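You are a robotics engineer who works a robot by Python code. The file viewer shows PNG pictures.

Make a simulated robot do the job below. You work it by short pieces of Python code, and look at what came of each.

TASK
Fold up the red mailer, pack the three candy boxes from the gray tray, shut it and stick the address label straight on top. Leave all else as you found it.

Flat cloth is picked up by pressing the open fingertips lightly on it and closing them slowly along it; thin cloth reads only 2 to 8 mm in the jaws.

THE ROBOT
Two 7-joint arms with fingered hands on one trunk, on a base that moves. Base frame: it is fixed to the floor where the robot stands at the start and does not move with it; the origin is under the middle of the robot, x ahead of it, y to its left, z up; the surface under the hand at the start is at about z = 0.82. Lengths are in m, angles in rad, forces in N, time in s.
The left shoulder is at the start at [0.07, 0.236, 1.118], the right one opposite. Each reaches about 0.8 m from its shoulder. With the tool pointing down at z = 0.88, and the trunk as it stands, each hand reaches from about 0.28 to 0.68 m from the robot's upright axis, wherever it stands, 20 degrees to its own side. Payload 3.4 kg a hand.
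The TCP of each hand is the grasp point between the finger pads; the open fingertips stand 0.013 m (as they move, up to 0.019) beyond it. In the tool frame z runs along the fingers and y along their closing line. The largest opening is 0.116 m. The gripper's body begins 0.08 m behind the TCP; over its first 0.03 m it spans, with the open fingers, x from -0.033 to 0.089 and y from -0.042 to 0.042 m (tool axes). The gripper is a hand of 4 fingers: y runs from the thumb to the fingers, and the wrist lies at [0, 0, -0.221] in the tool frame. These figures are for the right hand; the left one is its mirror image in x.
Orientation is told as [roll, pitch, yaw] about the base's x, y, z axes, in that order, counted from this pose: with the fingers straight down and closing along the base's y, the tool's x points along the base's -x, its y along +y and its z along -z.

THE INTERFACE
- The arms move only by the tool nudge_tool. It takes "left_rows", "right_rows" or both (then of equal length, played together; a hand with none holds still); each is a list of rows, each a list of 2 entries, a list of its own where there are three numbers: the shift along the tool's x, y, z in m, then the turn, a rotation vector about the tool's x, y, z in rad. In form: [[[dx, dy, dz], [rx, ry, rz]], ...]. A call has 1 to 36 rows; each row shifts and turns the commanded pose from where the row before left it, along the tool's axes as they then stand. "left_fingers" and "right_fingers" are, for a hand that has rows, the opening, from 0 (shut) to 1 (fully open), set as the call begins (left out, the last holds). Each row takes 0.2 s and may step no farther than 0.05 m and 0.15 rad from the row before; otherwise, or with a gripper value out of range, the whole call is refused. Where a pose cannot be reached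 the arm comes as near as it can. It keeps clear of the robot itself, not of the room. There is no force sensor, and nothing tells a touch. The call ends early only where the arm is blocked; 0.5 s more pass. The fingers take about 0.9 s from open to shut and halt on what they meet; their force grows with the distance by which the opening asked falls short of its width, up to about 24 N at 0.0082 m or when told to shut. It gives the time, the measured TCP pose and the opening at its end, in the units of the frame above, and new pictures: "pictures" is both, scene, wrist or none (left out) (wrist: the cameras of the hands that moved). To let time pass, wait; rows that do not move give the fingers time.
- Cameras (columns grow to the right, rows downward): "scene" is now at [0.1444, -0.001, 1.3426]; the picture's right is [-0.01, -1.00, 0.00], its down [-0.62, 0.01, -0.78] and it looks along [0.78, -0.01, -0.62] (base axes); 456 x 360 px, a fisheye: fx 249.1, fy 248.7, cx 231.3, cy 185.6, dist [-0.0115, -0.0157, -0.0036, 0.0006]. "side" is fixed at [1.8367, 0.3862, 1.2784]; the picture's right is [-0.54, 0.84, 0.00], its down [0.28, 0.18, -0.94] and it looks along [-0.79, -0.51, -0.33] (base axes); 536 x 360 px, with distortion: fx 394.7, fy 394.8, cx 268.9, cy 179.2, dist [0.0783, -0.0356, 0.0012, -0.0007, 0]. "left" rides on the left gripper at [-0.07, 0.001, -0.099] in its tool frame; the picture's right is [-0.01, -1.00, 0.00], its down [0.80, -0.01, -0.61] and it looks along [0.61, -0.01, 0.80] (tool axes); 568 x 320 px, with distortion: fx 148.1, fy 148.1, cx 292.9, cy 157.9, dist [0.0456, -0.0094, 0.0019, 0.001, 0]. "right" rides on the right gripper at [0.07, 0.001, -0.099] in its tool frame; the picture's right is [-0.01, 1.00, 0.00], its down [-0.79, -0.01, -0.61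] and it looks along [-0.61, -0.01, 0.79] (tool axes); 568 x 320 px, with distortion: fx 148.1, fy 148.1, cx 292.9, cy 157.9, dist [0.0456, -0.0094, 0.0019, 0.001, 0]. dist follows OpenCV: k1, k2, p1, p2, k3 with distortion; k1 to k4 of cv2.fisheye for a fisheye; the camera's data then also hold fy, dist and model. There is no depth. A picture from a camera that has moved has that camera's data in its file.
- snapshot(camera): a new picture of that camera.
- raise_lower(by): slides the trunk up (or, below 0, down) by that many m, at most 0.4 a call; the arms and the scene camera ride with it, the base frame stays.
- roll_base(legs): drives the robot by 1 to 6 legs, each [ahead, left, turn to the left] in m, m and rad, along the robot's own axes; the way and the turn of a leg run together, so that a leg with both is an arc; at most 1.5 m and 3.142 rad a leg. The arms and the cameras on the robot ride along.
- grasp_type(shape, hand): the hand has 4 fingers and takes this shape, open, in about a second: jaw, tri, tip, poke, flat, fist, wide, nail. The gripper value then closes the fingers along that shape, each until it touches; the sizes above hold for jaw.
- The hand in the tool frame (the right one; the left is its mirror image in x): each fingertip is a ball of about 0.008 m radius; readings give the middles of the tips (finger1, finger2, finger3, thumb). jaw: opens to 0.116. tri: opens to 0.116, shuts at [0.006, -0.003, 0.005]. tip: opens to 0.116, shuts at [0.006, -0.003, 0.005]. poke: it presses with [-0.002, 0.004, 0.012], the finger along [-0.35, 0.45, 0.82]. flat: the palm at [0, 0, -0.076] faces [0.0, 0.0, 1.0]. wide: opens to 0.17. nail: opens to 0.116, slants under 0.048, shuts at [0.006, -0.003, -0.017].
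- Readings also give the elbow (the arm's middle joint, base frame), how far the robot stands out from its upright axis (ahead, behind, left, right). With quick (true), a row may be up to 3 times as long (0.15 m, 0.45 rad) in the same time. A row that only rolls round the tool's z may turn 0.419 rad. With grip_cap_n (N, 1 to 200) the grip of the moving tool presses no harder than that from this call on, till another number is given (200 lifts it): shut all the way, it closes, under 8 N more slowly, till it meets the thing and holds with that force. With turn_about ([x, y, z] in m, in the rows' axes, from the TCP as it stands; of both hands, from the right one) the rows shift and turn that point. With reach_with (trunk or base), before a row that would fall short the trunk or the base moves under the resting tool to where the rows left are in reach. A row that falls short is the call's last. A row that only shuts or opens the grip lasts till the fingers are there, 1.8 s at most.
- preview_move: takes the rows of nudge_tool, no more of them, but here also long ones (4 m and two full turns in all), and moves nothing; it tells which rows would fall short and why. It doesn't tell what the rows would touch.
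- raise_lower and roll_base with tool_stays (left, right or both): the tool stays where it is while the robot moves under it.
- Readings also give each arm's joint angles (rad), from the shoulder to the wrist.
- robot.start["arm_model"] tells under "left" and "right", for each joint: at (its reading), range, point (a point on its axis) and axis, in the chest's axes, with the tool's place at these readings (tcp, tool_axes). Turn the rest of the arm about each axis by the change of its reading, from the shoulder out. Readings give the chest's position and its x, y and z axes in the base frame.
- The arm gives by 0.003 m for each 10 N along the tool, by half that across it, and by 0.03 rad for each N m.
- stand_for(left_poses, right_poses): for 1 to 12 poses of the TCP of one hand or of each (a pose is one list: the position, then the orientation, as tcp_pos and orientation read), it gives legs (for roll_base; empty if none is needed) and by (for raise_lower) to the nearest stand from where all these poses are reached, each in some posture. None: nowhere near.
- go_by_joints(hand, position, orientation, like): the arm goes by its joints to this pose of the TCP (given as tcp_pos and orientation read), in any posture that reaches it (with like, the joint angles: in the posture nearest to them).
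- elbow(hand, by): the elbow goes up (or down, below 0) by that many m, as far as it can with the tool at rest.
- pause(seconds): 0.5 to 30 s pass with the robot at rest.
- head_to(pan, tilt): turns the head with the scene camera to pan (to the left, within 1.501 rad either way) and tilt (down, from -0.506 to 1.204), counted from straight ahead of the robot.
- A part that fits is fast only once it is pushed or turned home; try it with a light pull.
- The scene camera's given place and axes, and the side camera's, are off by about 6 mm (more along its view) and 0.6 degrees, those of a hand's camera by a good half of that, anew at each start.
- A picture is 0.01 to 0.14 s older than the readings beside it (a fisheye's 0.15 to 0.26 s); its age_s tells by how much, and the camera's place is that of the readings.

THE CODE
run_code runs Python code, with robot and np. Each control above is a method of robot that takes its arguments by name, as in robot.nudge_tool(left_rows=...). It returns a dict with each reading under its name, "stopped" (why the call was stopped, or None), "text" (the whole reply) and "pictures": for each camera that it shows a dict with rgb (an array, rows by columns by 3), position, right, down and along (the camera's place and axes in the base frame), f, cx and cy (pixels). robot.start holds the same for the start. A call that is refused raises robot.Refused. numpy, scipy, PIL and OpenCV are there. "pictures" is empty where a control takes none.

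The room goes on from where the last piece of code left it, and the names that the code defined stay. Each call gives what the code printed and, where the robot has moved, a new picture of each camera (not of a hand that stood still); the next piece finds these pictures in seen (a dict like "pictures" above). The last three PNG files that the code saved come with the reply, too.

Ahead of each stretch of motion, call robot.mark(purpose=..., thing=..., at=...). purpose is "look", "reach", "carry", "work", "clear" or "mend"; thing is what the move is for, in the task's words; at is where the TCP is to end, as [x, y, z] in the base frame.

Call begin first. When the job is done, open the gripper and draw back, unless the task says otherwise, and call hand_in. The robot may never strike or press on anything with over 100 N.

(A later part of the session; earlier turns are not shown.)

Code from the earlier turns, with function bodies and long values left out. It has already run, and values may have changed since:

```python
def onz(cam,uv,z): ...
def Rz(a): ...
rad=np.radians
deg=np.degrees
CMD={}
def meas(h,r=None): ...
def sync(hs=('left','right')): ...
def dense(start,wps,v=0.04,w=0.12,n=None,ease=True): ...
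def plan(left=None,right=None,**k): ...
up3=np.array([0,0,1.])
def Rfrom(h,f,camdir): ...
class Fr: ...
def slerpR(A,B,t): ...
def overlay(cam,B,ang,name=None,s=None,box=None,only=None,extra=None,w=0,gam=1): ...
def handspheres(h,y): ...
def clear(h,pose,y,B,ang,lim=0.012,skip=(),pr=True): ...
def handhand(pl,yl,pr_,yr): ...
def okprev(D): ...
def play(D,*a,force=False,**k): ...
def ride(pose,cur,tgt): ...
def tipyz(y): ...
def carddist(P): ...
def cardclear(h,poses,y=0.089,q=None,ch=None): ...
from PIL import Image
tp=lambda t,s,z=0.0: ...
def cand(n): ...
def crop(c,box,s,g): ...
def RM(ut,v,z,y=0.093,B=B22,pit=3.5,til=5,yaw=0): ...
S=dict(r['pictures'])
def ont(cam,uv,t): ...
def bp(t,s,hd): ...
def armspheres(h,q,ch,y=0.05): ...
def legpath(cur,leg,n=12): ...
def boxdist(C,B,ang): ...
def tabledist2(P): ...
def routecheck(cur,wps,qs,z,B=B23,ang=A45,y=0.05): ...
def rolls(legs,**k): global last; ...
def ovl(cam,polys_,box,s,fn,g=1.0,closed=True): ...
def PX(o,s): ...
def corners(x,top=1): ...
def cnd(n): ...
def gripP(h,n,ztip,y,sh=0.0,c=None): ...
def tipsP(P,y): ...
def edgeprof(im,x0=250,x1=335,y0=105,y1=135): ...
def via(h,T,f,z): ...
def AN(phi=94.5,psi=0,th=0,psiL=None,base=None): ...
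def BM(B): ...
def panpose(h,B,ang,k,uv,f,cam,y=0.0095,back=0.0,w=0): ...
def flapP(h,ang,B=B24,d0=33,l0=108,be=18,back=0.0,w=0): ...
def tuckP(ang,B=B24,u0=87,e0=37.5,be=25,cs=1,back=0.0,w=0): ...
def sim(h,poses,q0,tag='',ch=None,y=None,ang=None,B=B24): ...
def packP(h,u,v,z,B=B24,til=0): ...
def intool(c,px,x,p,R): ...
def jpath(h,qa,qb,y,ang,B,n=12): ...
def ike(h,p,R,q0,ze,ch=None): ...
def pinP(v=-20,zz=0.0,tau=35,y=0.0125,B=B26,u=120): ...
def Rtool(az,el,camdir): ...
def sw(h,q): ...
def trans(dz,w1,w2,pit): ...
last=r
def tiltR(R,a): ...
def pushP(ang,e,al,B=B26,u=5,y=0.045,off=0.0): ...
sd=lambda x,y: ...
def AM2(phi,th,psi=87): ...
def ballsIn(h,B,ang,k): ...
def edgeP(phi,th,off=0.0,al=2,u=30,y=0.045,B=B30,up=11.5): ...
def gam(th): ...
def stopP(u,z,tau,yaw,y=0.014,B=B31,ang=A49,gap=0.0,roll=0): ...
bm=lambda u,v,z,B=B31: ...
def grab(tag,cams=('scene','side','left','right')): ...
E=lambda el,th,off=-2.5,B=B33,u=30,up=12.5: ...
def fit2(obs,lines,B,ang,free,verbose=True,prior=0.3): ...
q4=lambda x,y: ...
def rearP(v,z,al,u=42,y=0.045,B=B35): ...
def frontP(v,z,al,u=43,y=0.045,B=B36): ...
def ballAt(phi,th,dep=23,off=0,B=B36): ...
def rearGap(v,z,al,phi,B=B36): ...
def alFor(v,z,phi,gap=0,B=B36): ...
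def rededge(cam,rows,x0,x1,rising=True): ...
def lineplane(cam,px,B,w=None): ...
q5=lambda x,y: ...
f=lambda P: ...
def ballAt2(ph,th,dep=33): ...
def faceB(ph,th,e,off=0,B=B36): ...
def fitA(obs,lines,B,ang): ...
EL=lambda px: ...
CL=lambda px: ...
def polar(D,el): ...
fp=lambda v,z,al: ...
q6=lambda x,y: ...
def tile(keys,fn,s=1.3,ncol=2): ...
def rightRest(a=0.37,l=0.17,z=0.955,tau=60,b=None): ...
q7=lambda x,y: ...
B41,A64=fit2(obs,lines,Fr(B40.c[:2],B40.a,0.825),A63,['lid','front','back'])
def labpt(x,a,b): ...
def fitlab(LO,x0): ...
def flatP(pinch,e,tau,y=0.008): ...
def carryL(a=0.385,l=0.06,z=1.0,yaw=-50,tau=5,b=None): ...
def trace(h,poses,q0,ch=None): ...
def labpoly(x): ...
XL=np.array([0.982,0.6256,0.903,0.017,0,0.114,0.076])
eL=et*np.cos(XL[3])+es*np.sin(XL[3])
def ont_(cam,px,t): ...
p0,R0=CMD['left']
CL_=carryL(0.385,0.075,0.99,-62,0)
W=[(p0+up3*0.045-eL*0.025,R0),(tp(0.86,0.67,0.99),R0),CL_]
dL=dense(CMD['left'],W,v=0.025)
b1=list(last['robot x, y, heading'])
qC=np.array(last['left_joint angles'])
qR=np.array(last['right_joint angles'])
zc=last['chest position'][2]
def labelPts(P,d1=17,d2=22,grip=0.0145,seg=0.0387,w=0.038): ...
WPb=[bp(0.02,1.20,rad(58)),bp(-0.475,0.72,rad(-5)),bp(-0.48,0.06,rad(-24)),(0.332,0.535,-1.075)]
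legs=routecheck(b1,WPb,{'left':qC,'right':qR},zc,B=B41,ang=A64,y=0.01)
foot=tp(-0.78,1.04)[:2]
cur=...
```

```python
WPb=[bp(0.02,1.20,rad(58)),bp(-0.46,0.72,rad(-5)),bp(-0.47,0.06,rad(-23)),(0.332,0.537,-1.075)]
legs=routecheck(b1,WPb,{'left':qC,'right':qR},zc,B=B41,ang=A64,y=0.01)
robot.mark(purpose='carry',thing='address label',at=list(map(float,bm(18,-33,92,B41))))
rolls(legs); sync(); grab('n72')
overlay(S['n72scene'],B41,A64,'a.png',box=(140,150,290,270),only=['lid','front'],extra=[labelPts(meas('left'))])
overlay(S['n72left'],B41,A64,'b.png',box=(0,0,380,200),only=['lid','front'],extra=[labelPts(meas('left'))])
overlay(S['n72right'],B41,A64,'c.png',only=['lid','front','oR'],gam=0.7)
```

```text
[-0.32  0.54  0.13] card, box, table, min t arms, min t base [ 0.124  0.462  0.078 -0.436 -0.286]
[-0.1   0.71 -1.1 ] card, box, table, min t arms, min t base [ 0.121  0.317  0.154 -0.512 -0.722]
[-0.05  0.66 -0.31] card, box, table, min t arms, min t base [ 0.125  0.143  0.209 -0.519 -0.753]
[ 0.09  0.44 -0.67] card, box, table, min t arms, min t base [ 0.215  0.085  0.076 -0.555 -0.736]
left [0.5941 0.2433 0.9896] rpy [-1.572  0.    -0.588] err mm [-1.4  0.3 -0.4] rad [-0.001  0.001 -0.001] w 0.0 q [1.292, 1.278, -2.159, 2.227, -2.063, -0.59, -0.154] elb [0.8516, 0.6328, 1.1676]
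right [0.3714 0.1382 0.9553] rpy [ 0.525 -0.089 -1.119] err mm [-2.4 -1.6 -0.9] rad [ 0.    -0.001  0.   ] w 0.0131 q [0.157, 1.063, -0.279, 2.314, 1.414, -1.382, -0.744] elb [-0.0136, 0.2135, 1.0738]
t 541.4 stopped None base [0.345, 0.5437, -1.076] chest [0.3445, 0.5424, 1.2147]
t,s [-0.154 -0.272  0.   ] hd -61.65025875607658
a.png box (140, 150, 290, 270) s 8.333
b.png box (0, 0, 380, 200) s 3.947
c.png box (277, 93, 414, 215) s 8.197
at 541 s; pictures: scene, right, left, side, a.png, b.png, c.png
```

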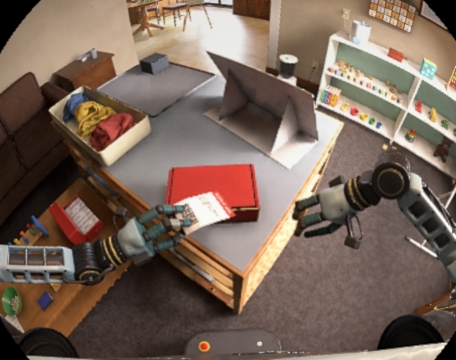

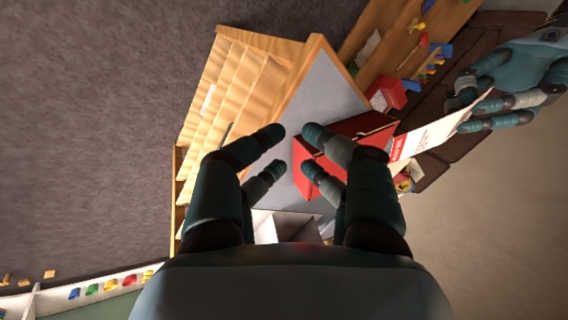

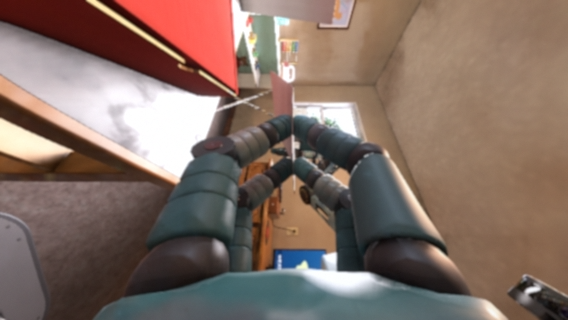

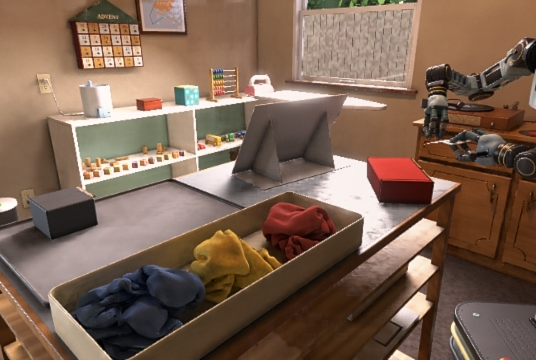

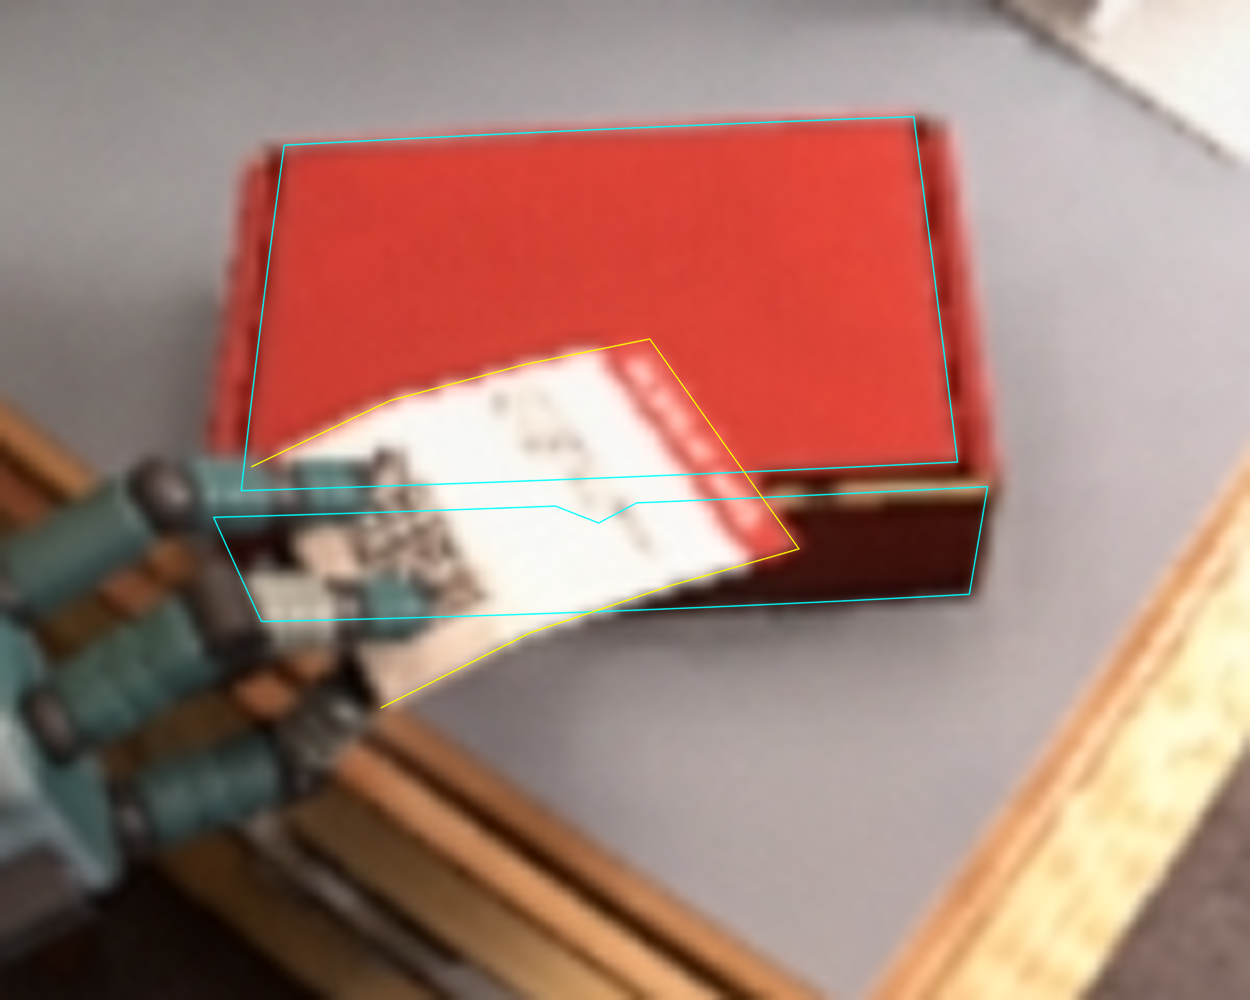

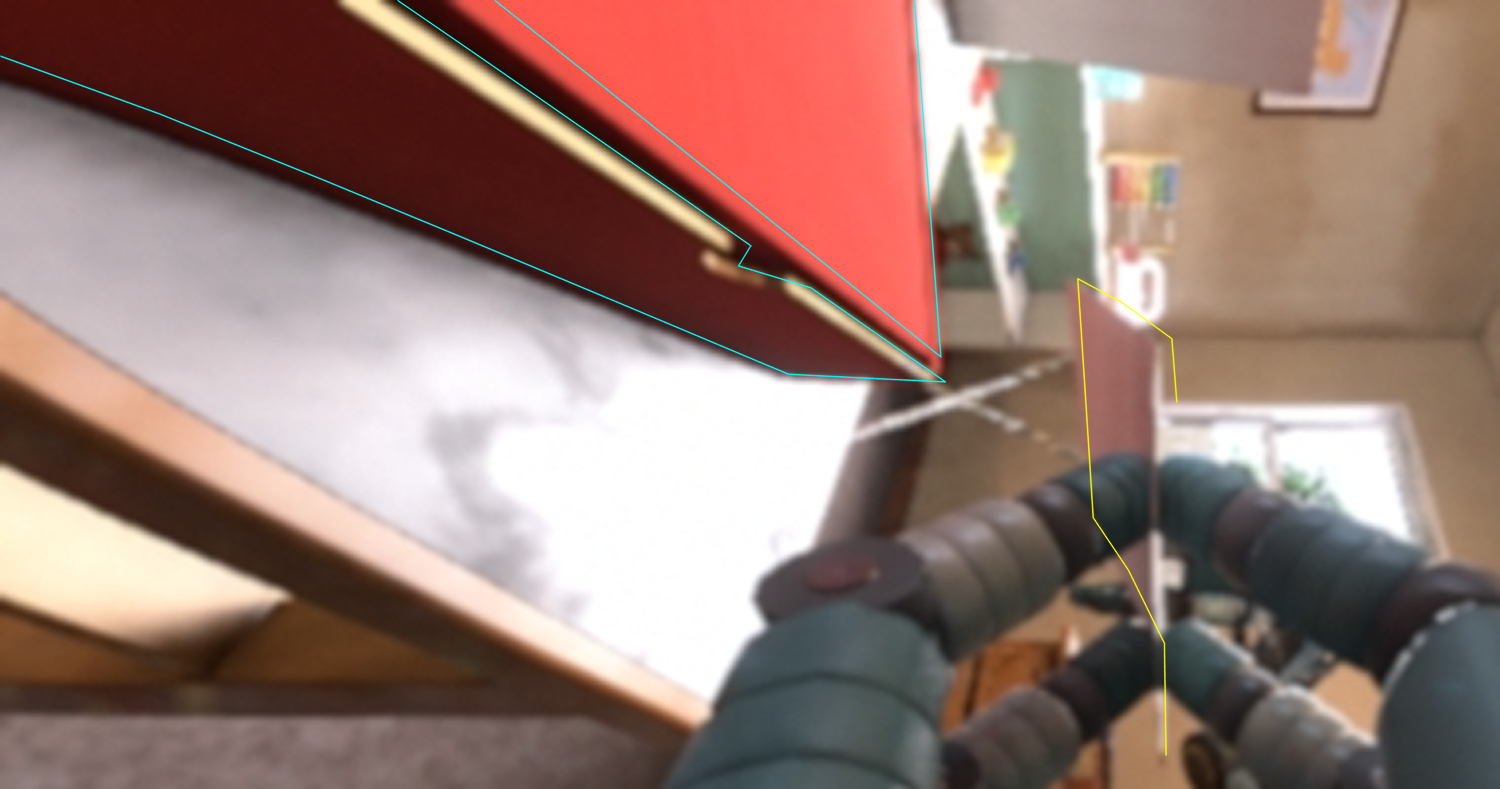

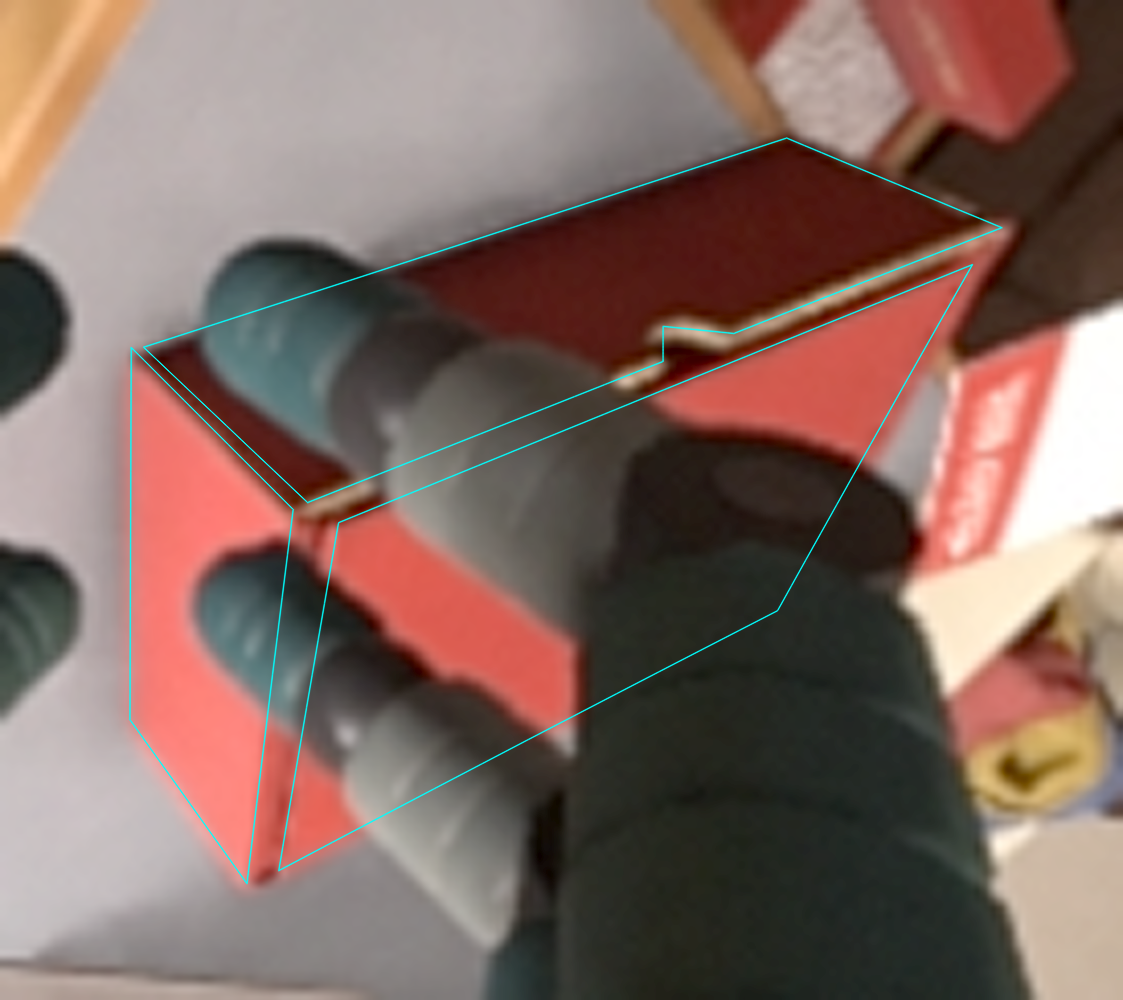

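```python
ZL=0.893; B42=Fr(B41.c[:2]-B41.v[:2]*0.001,B41.a,ZL)   # frame on the lid's top
UL=14; VE=63.3; SEG=38.3; GR=23.8
def layP(tau,be,ga,dz=0,dv=0):
    v=VE-SEG*np.cos(rad(ga))-SEG*np.cos(rad(be))-GR*np.cos(rad(tau))+dv; z=SEG*np.sin(rad(ga))+SEG*np.sin(rad(be))+GR*np.sin(rad(tau))+dz
    return flatP(B42.p(UL/1000,v/1000,z/1000),B42.v,tau)
def pressR(u,v,dz,tau=52,yaw=0,y=0.014):
    d=-B42.u*np.cos(rad(yaw))-B42.v*np.sin(rad(yaw)); f=d*np.cos(rad(tau))-up3*np.sin(rad(tau)); c=-B42.v*np.cos(rad(yaw))+B42.u*np.sin(rad(yaw))
    upv=d*np.sin(rad(tau))+up3*np.cos(rad(tau))
    return (B42.p(u/1000,v/1000,(8+dz)/1000)+upv*y-f*tipyz(y),Rfrom('right',f,c))
qL=np.array(last['left_joint angles']); qR=np.array(last['right_joint angles'])
S4=layP(47,2,0); Bc=Fr(B41.c[:2],B41.a,0.825); clear('left',S4,0.008,Bc,A64); clear('left',S4,0.013,Bc,A64)
for u,tau,yaw in [(20,52,0),(22,50,12),(22,48,20),(25,50,20),(18,55,25)]:
    P=pressR(u,25.5,0,tau,yaw); print(u,tau,yaw,handhand(S4,0.013,P,0.014),handhand(layP(15,31,35,12),0.008,pressR(u+45,25.5,22,tau,yaw),0.014),end=' '); clear('right',P,0.014,Bc,A64,lim=0.015)
    sim('right',dense(CMD['right'],[P]),qR,B=B42,y=0.014)
H=layP(15,31,35,12)
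wp=[carryL(0.465,0.06,1.005,-28,3),H]; dL=dense(CMD['left'],wp,w=0.11,v=0.03); trace('left',dL+[S4],qL)
print([round(labelPts(P)[:,2].min()-ZL,3) for P in dL],okprev({'left':dL}))
```

```text
left front: distb+ 8, distc+ 10 | lid: tipb+ 4, tipc+ 4, distc+ 4, distb+ 4 | tuck: distb+ 6, distc+ 6
   left front: distb+ 6, distc+ 7 | lid: tipb+ 0, tipc+ 0, distc+ 1, distb+ 1 | tuck: distb+ 3, distc+ 3
20 52 0 (0.011, 'tipc-', 'tipc+') (0.013, 'tipb-', 'distc+')    right lid: tipc- -1, tipb- -0, distc- 1, distb- 1
 right q [ 0.86  0.19 -0.73  1.16  1.21 -1.39 -0.99] maxstep 0.21 worst 0.0000 elb [ 0.3  -0.24  0.16] wr [0.15 0.03 0.19] card 0.120
22 50 12 (0.009, 'tipc-', 'tipc+') (0.014, 'tipb-', 'distc+')    right lid: tipc- -1, tipb- -0, distc- 0, distb- 1
 right q [ 0.95  0.13 -0.73  0.94  1.32 -1.48 -1.28] maxstep 0.27 worst 0.0000 elb [ 0.28 -0.22  0.18] wr [0.15 0.05 0.19] card 0.098
22 48 20 (0.009, 'tipc-', 'tipc+') (0.016, 'tipb-', 'distc+')    right back: distb- 14 | lid: tipc- -1, tipb- -0, distc- 0, distb- 1
 right q [ 1.04  0.06 -0.73  0.72  1.37 -1.55 -1.5 ] maxstep 0.32 worst 0.0000 elb [ 0.26 -0.21  0.2 ] wr [0.15 0.07 0.18] card 0.084
25 50 20 (0.009, 'distb-', 'proxc+') (0.016, 'tipb-', 'distc+')    right back: distb- 15 | lid: tipc- -1, tipb- -0, distc- 0, distb- 1
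 right q [ 1.04  0.07 -0.75  0.76  1.35 -1.55 -1.47] maxstep 0.31 worst 0.0000 elb [ 0.26 -0.21  0.2 ] wr [0.15 0.07 0.19] card 0.087
18 55 25 (0.004, 'distc-', 'distc+') (0.009, 'tipb-', 'distc+')    right lid: tipc- -1, tipb- -0, distc- 1, distb- 2
 right q [ 1.11 -0.   -0.8   0.66  1.3  -1.58 -1.54] maxstep 0.34 worst 0.0000 elb [ 0.24 -0.21  0.21] wr [0.12 0.07 0.2 ] card 0.103
   end q [ 1.05  0.39 -1.5   1.91  0.32 -1.54 -1.65] min|q6| 0.56 maxstep 0.66 max q4 2.33 err 0.0000 rows 13
[np.float64(0.074), np.float64(0.079), np.float64(0.081), np.float64(0.082), np.float64(0.082), np.float64(0.081), np.float64(0.077), np.float64(0.067), np.float64(0.054), np.float64(0.038), np.float64(0.019), np.float64(0.01)] True
at 541 s; pictures: scene, side
```

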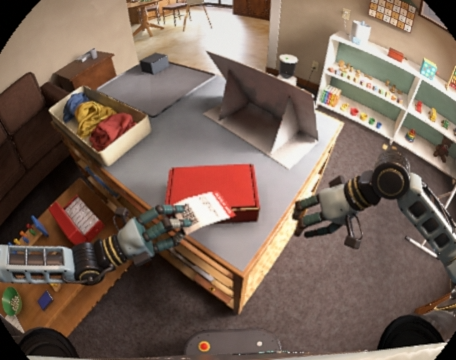

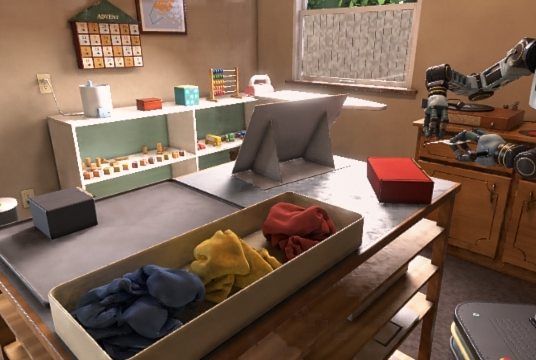

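```python
H=layP(15,31,35,15); HR=pressR(UL+72,32,24,52,5)
D=plan(left=[carryL(0.465,0.06,1.005,-28,3),layP(12,31,35,38,-4),H],right=[(B42.p(0.14,-0.04,0.06),slerpR(CMD['right'][1],HR[1],0.6)),HR],w=0.10,v=0.025)
print(len(D['left']),min(handhand(a,0.008,b,0.014) for a,b in zip(D['left'],D['right'])),cardclear('right',D['right'],y=0.014)[-3:])
sp=handspheres('right',0.014); rr=np.array([s[2] for s in sp])
print('label-right',min((np.linalg.norm((b[0]+np.array([s[1] for s in sp])@b[1].T)[:,None]-labelPts(a)[None],axis=2)-rr[:,None]).min() for a,b in zip(D['left'],D['right'])).round(3))
robot.mark(purpose='carry',thing='address label',at=list(map(float,S4[0])))
r=play(D); grab('n73')
TGT=[B42.p((UL+a*38)/1000,v/1000,0) for a,v in [(1,VE),(1,VE-115),(-1,VE-115),(-1,VE),(1,VE)]]
LPn=labelPts(meas('left'),15,19.5,seg=0.0383); LPn=np.r_[LPn,LPn[:1]]
overlay(S['n73scene'],Bc,A64,'a.png',box=(150,140,280,240),only=['lid'],extra=[LPn,TGT])
overlay(S['n73right'],Bc,A64,'b.png',box=(150,0,480,220),only=['lid'],extra=[LPn,TGT])
overlay(S['n73left'],Bc,A64,'c.png',box=(130,0,400,200),only=['lid'],extra=[LPn,TGT])
```

```text
13 (0.03, 'tipb-', 'distc+') [79, 69, 65]
label-right 0.01
left [0.5905 0.1069 0.9555] rpy [-1.311  0.002  0.489] err mm [-2.7 -0.9 -1.1] rad [-0.003  0.001 -0.   ] w 0.0 q [0.976, 0.393, -1.712, 1.976, -0.389, -1.623, -1.454] elb [0.7546, 0.4377, 1.061]
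right [0.5628 0.0271 0.9354] rpy [ 0.666 -0.002 -0.994] err mm [-2.2  0.1 -0.6] rad [-0.    -0.003  0.   ] w 0.0131 q [0.89, 0.326, -0.682, 1.206, 1.333, -1.52, -1.122] elb [0.2115, 0.14, 1.0572]
t 544.6 stopped None base [0.345, 0.5438, -1.076] chest [0.3443, 0.5383, 1.2119]
a.png box (150, 140, 280, 240) s 10.0
b.png box (150, 0, 480, 220) s 4.545
c.png box (130, 0, 400, 200) s 5.0
at 545 s; pictures: scene, right, left, side, a.png, b.png, c.png
```

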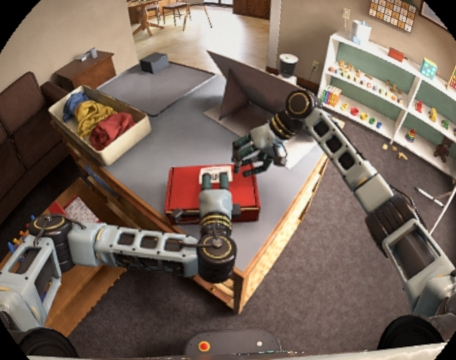

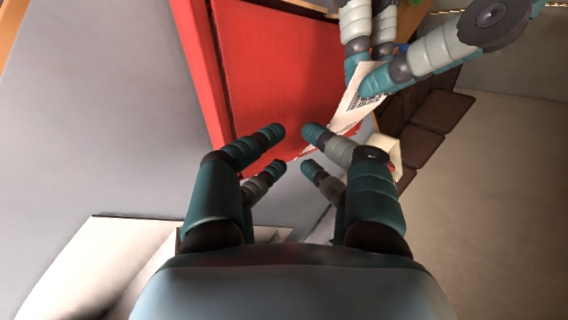

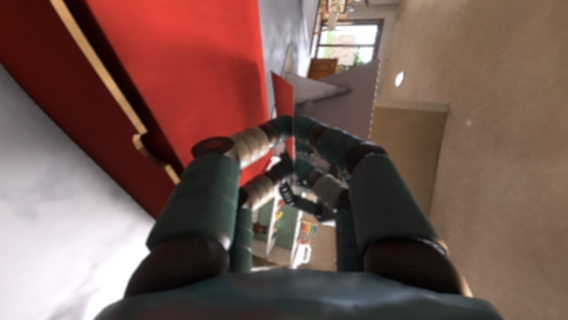

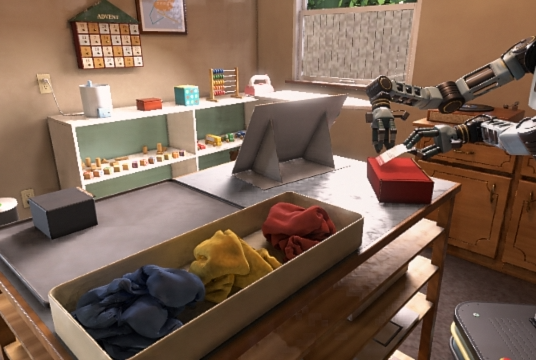

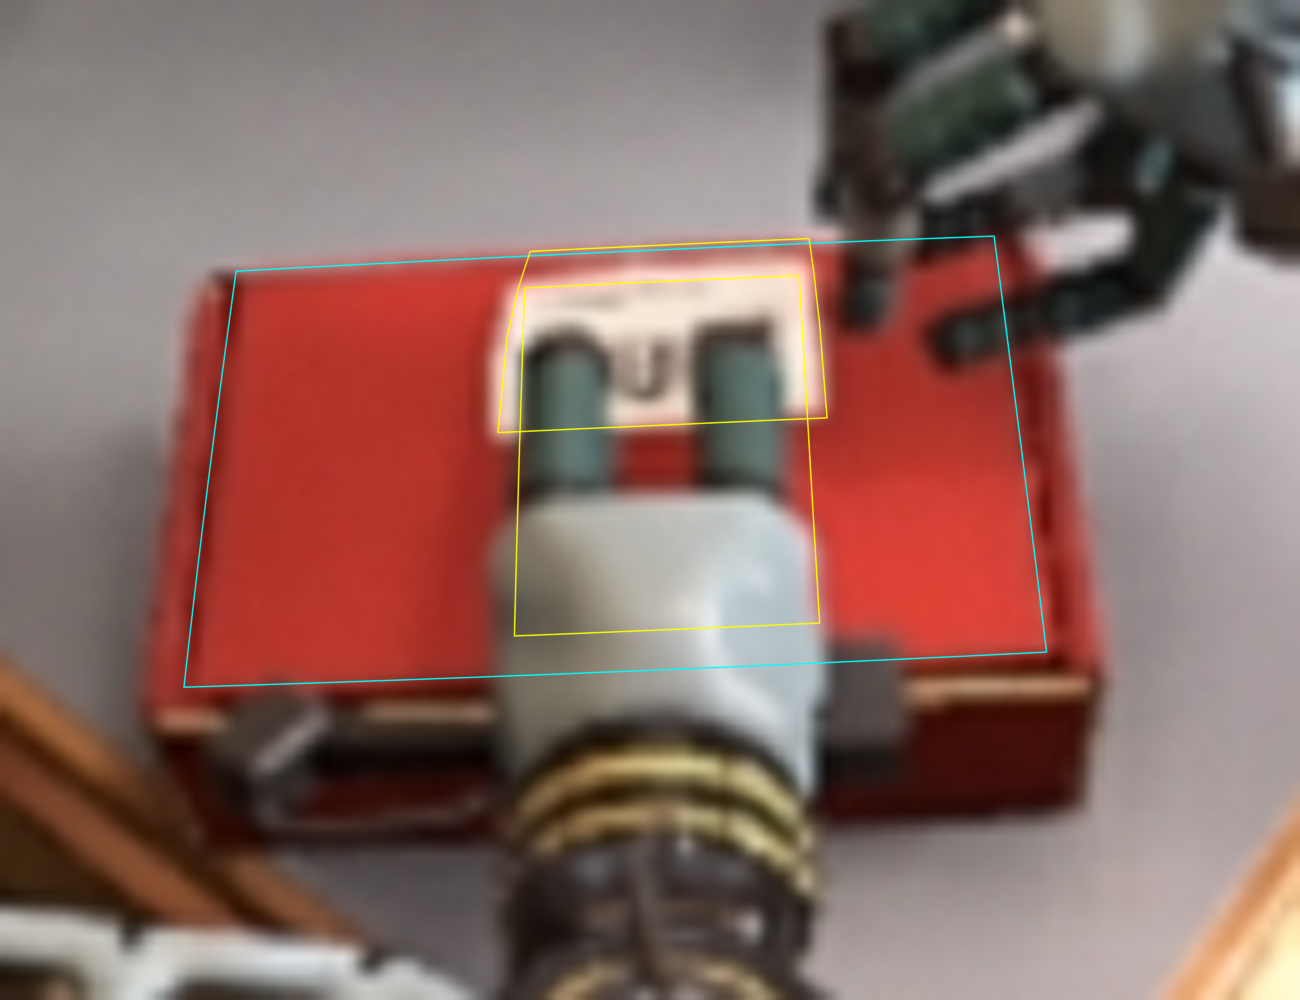

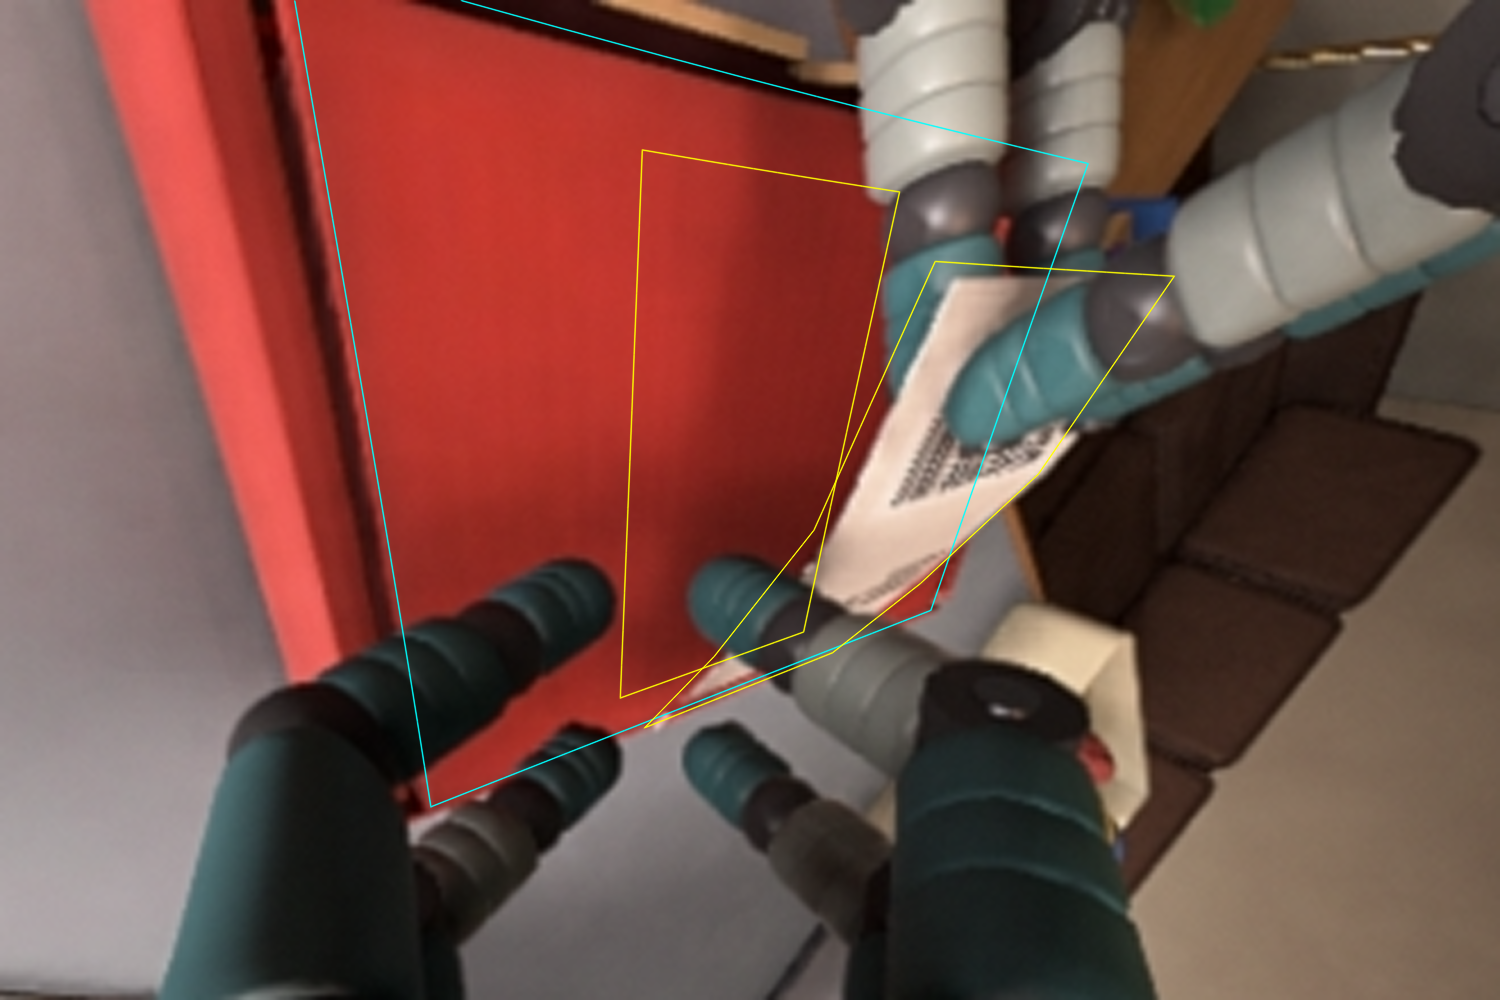

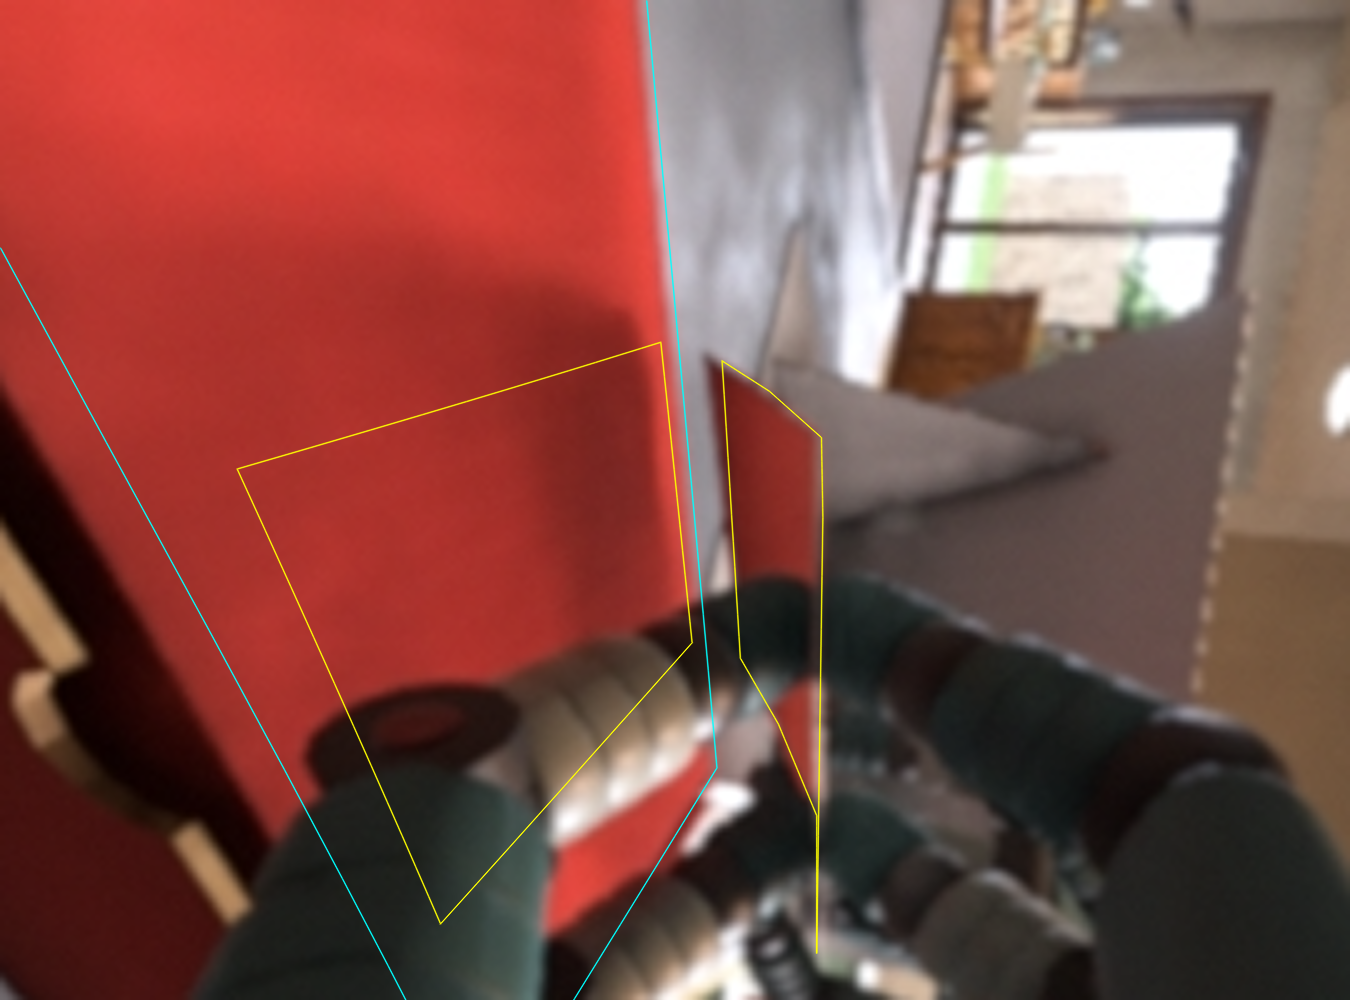

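```python
WL=[layP(15,31,35,1),layP(22,27,27,0,-0.3),layP(30,25,10),layP(36,17,0),layP(45,3.5,0)]
dL=dense(CMD['left'],WL,v=0.007,w=0.07); N=len(dL)
PR1=pressR(UL+6,31,7,52,5)
dR=[CMD['right']]*(N-7)+dense(CMD['right'],[pressR(UL+35,33,19,52,5),PR1],n=7)
print(N,min(handhand(a,0.008,b,0.014) for a,b in zip(dL,dR)))
robot.mark(purpose='carry',thing='address label',at=list(map(float,dL[-1][0])))
r=play({'left':dL,'right':dR}); grab('n74')
overlay(S['n74scene'],Bc,A64,'a.png',box=(150,140,280,240),only=['lid'],extra=[TGT])
overlay(S['n74right'],Bc,A64,'b.png',box=(130,0,460,220),only=['lid'],extra=[TGT])
overlay(S['n74left'],Bc,A64,'c.png',box=(130,0,400,200),only=['lid'],extra=[TGT])
```

```text
11 (0.019, 'distc-', 'tipc+')
left [0.5898 0.1116 0.9134] rpy [-0.786  0.004  0.49 ] err mm [-0.9 -0.9 -0.9] rad [-0.002  0.003  0.001] w 0.0 q [0.988, 0.396, -1.485, 1.939, 0.23, -1.553, -1.655] elb [0.7586, 0.4368, 1.0701]
right [0.6222 0.0586 0.9193] rpy [ 0.666 -0.002 -0.995] err mm [-0.6 -0.3  0.3] rad [-0.    -0.003 -0.001] w 0.0131 q [0.911, 0.173, -0.747, 1.098, 1.26, -1.429, -1.087] elb [0.2529, 0.1553, 1.0603]
t 547.5 stopped None base [0.345, 0.5437, -1.076] chest [0.3438, 0.5386, 1.2135]
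a.png box (150, 140, 280, 240) s 10.0
b.png box (130, 0, 460, 220) s 4.545
c.png box (130, 0, 400, 200) s 5.0
at 547 s; pictures: scene, right, left, side, a.png, b.png, c.png
```

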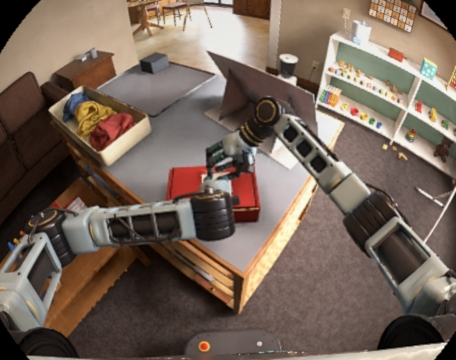

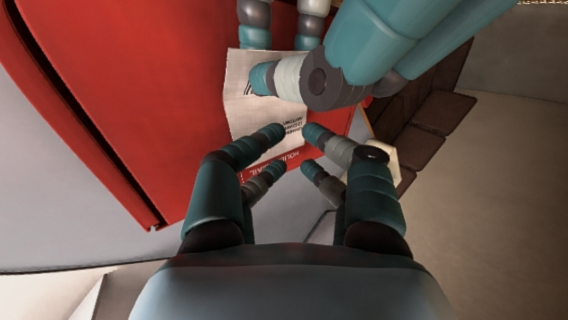

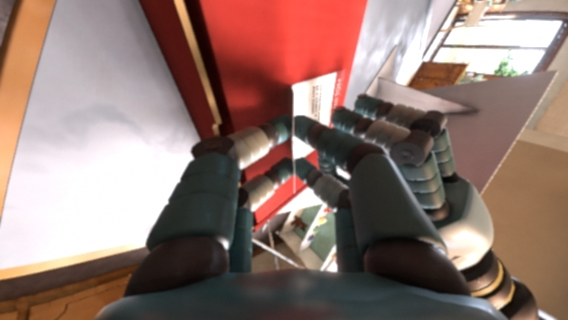

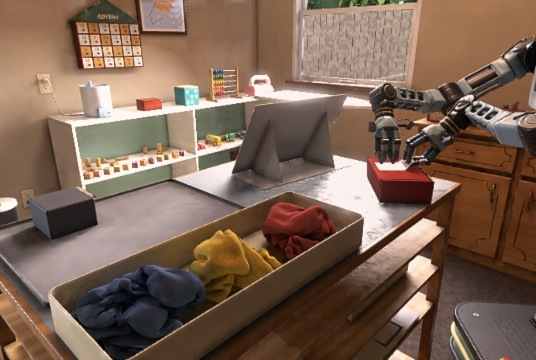

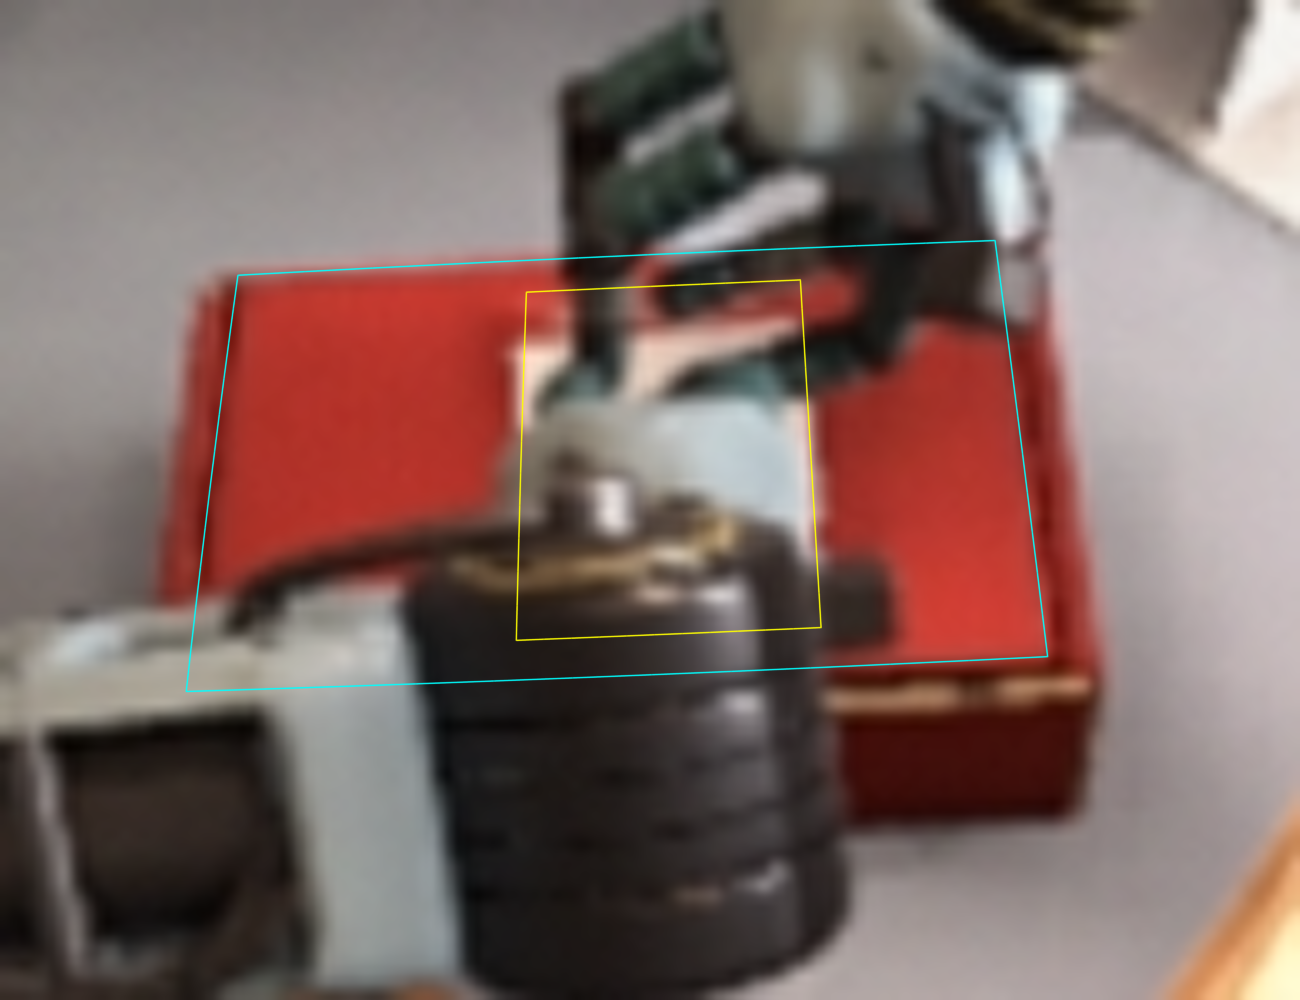

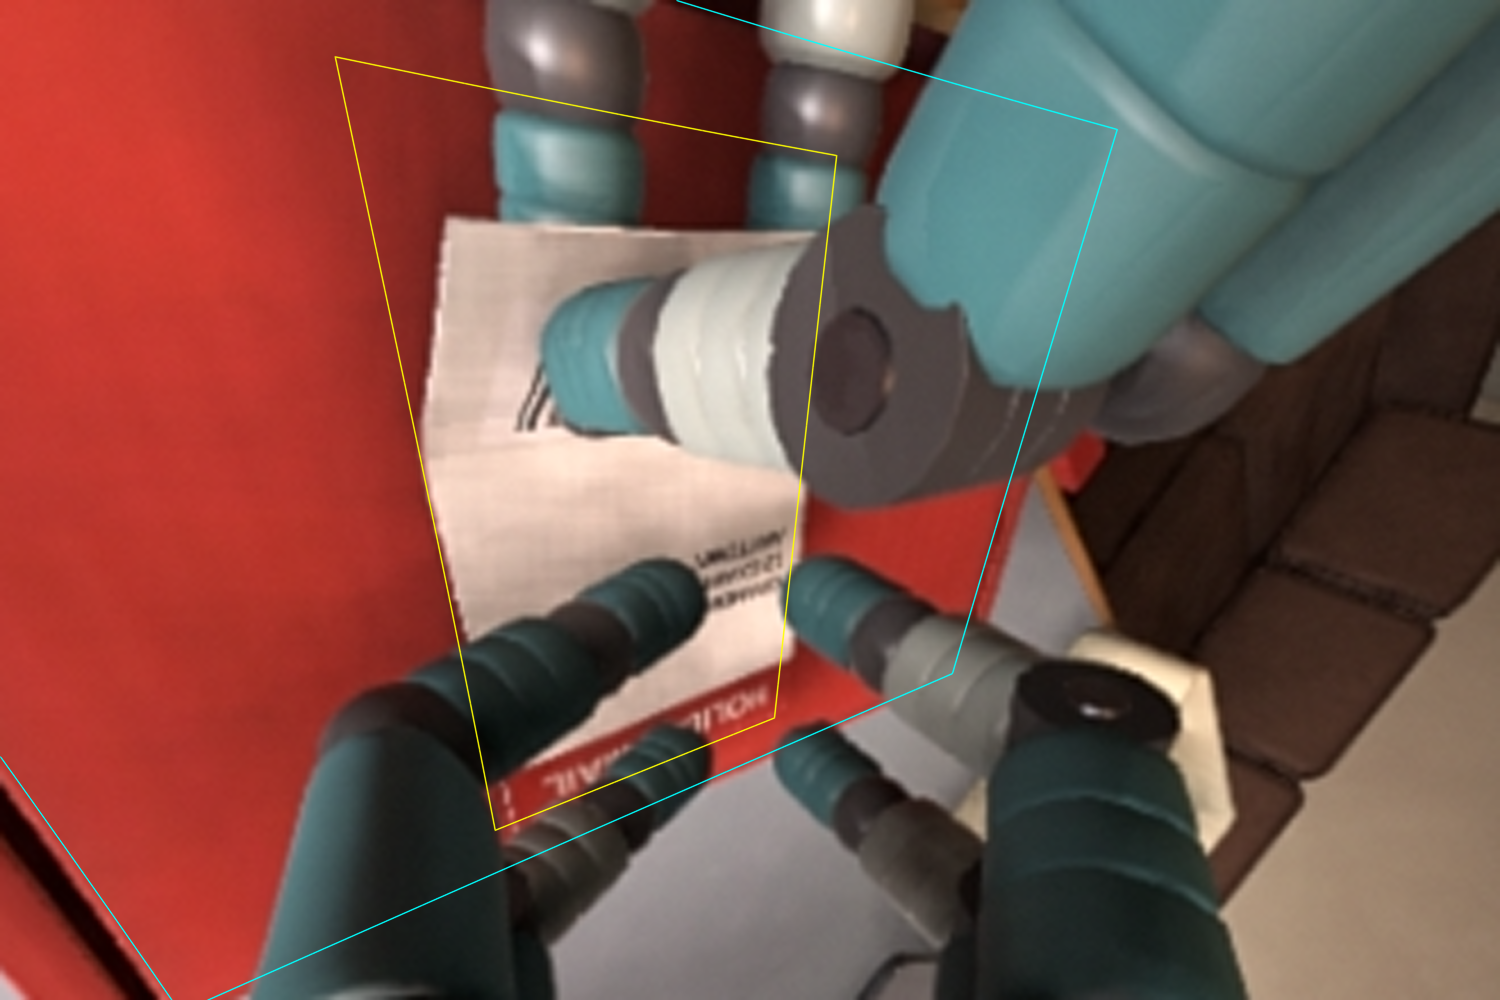

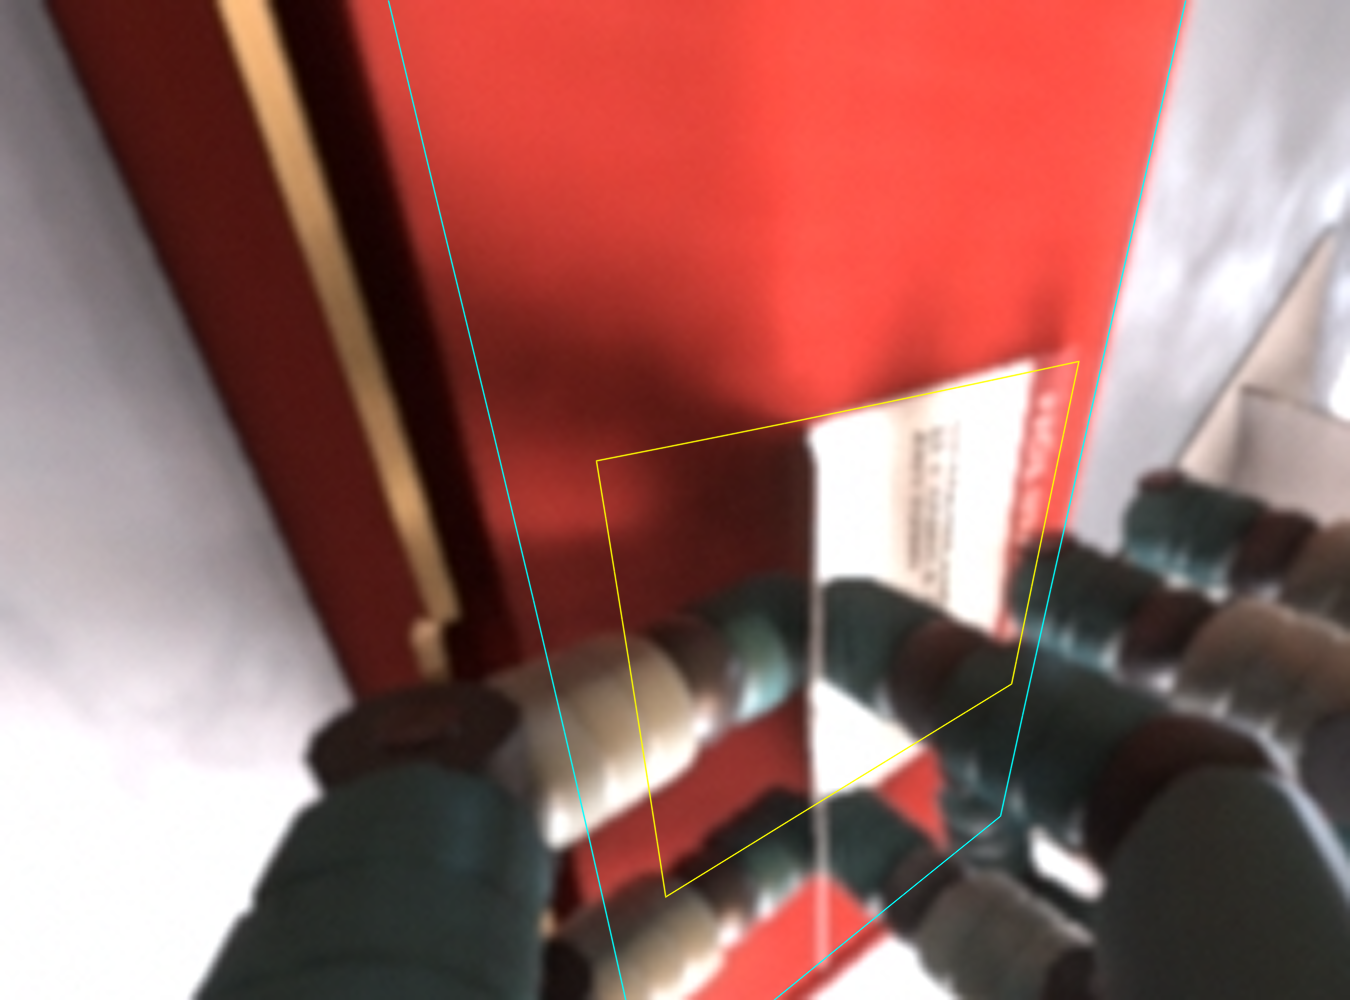

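```python
qr2=PX((130,0),4.545); ql8=PX((130,0),5.0)
def onlid(cam,px,z=0.8925): return (B42.inv(onz(cam,px,z)).reshape(3)*1000)[:2]
def ang2(cam,a,b,z=0.8925,za=None):
    A,Bq=onlid(cam,a,za or z),onlid(cam,b,z); d=Bq-A; an=(deg(np.arctan2(d[1],d[0]))+45)%90-45; return A.round(1).tolist(),Bq.round(1).tolist(),round(float(an),1)
Cr,Cl=S['n74right'],S['n74left']
print('R label right edge',ang2(Cr,qr2(428,462),qr2(468,635),za=0.8945)); print('R band',ang2(Cr,qr2(548,760),qr2(790,657))); print('R label left',ang2(Cr,qr2(807,490),qr2(793,655)))
print('R lid right gap',ang2(Cr,(33,30),(152,218)))
print('L label left',ang2(Cl,ql8(810,428),ql8(1033,360),za=0.8945)); print('L band',ang2(Cl,ql8(1033,362),ql8(997,630))); print('L back',ang2(Cl,ql8(1191,0),ql8(1100,480))); print('L front',ang2(Cl,ql8(350,0),ql8(520,640),z=0.891))
Image.fromarray(crop(Cr,(0,0,400,260),3.7,1.2)).save('a.png')
```

```text
R label right edge ([51.4, -10.3], [50.0, 18.9], 2.8)
R band ([38.9, 51.0], [-27.8, 46.1], 4.2)
R label left ([-27.0, 3.7], [-28.8, 45.8], 2.5)
R lid right gap ([108.3, -39.1], [113.3, 64.5], -2.7)
L label left ([-23.0, -16.4], [-25.7, 46.3], 2.5)
L band ([-25.4, 46.4], [32.5, 51.6], 5.1)
L back ([-75.8, 76.7], [4.0, 87.9], 8.0)
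L front ([-60.3, -65.7], [-4.1, -65.6], 0.1)
at 547 s; pictures: a.png
```

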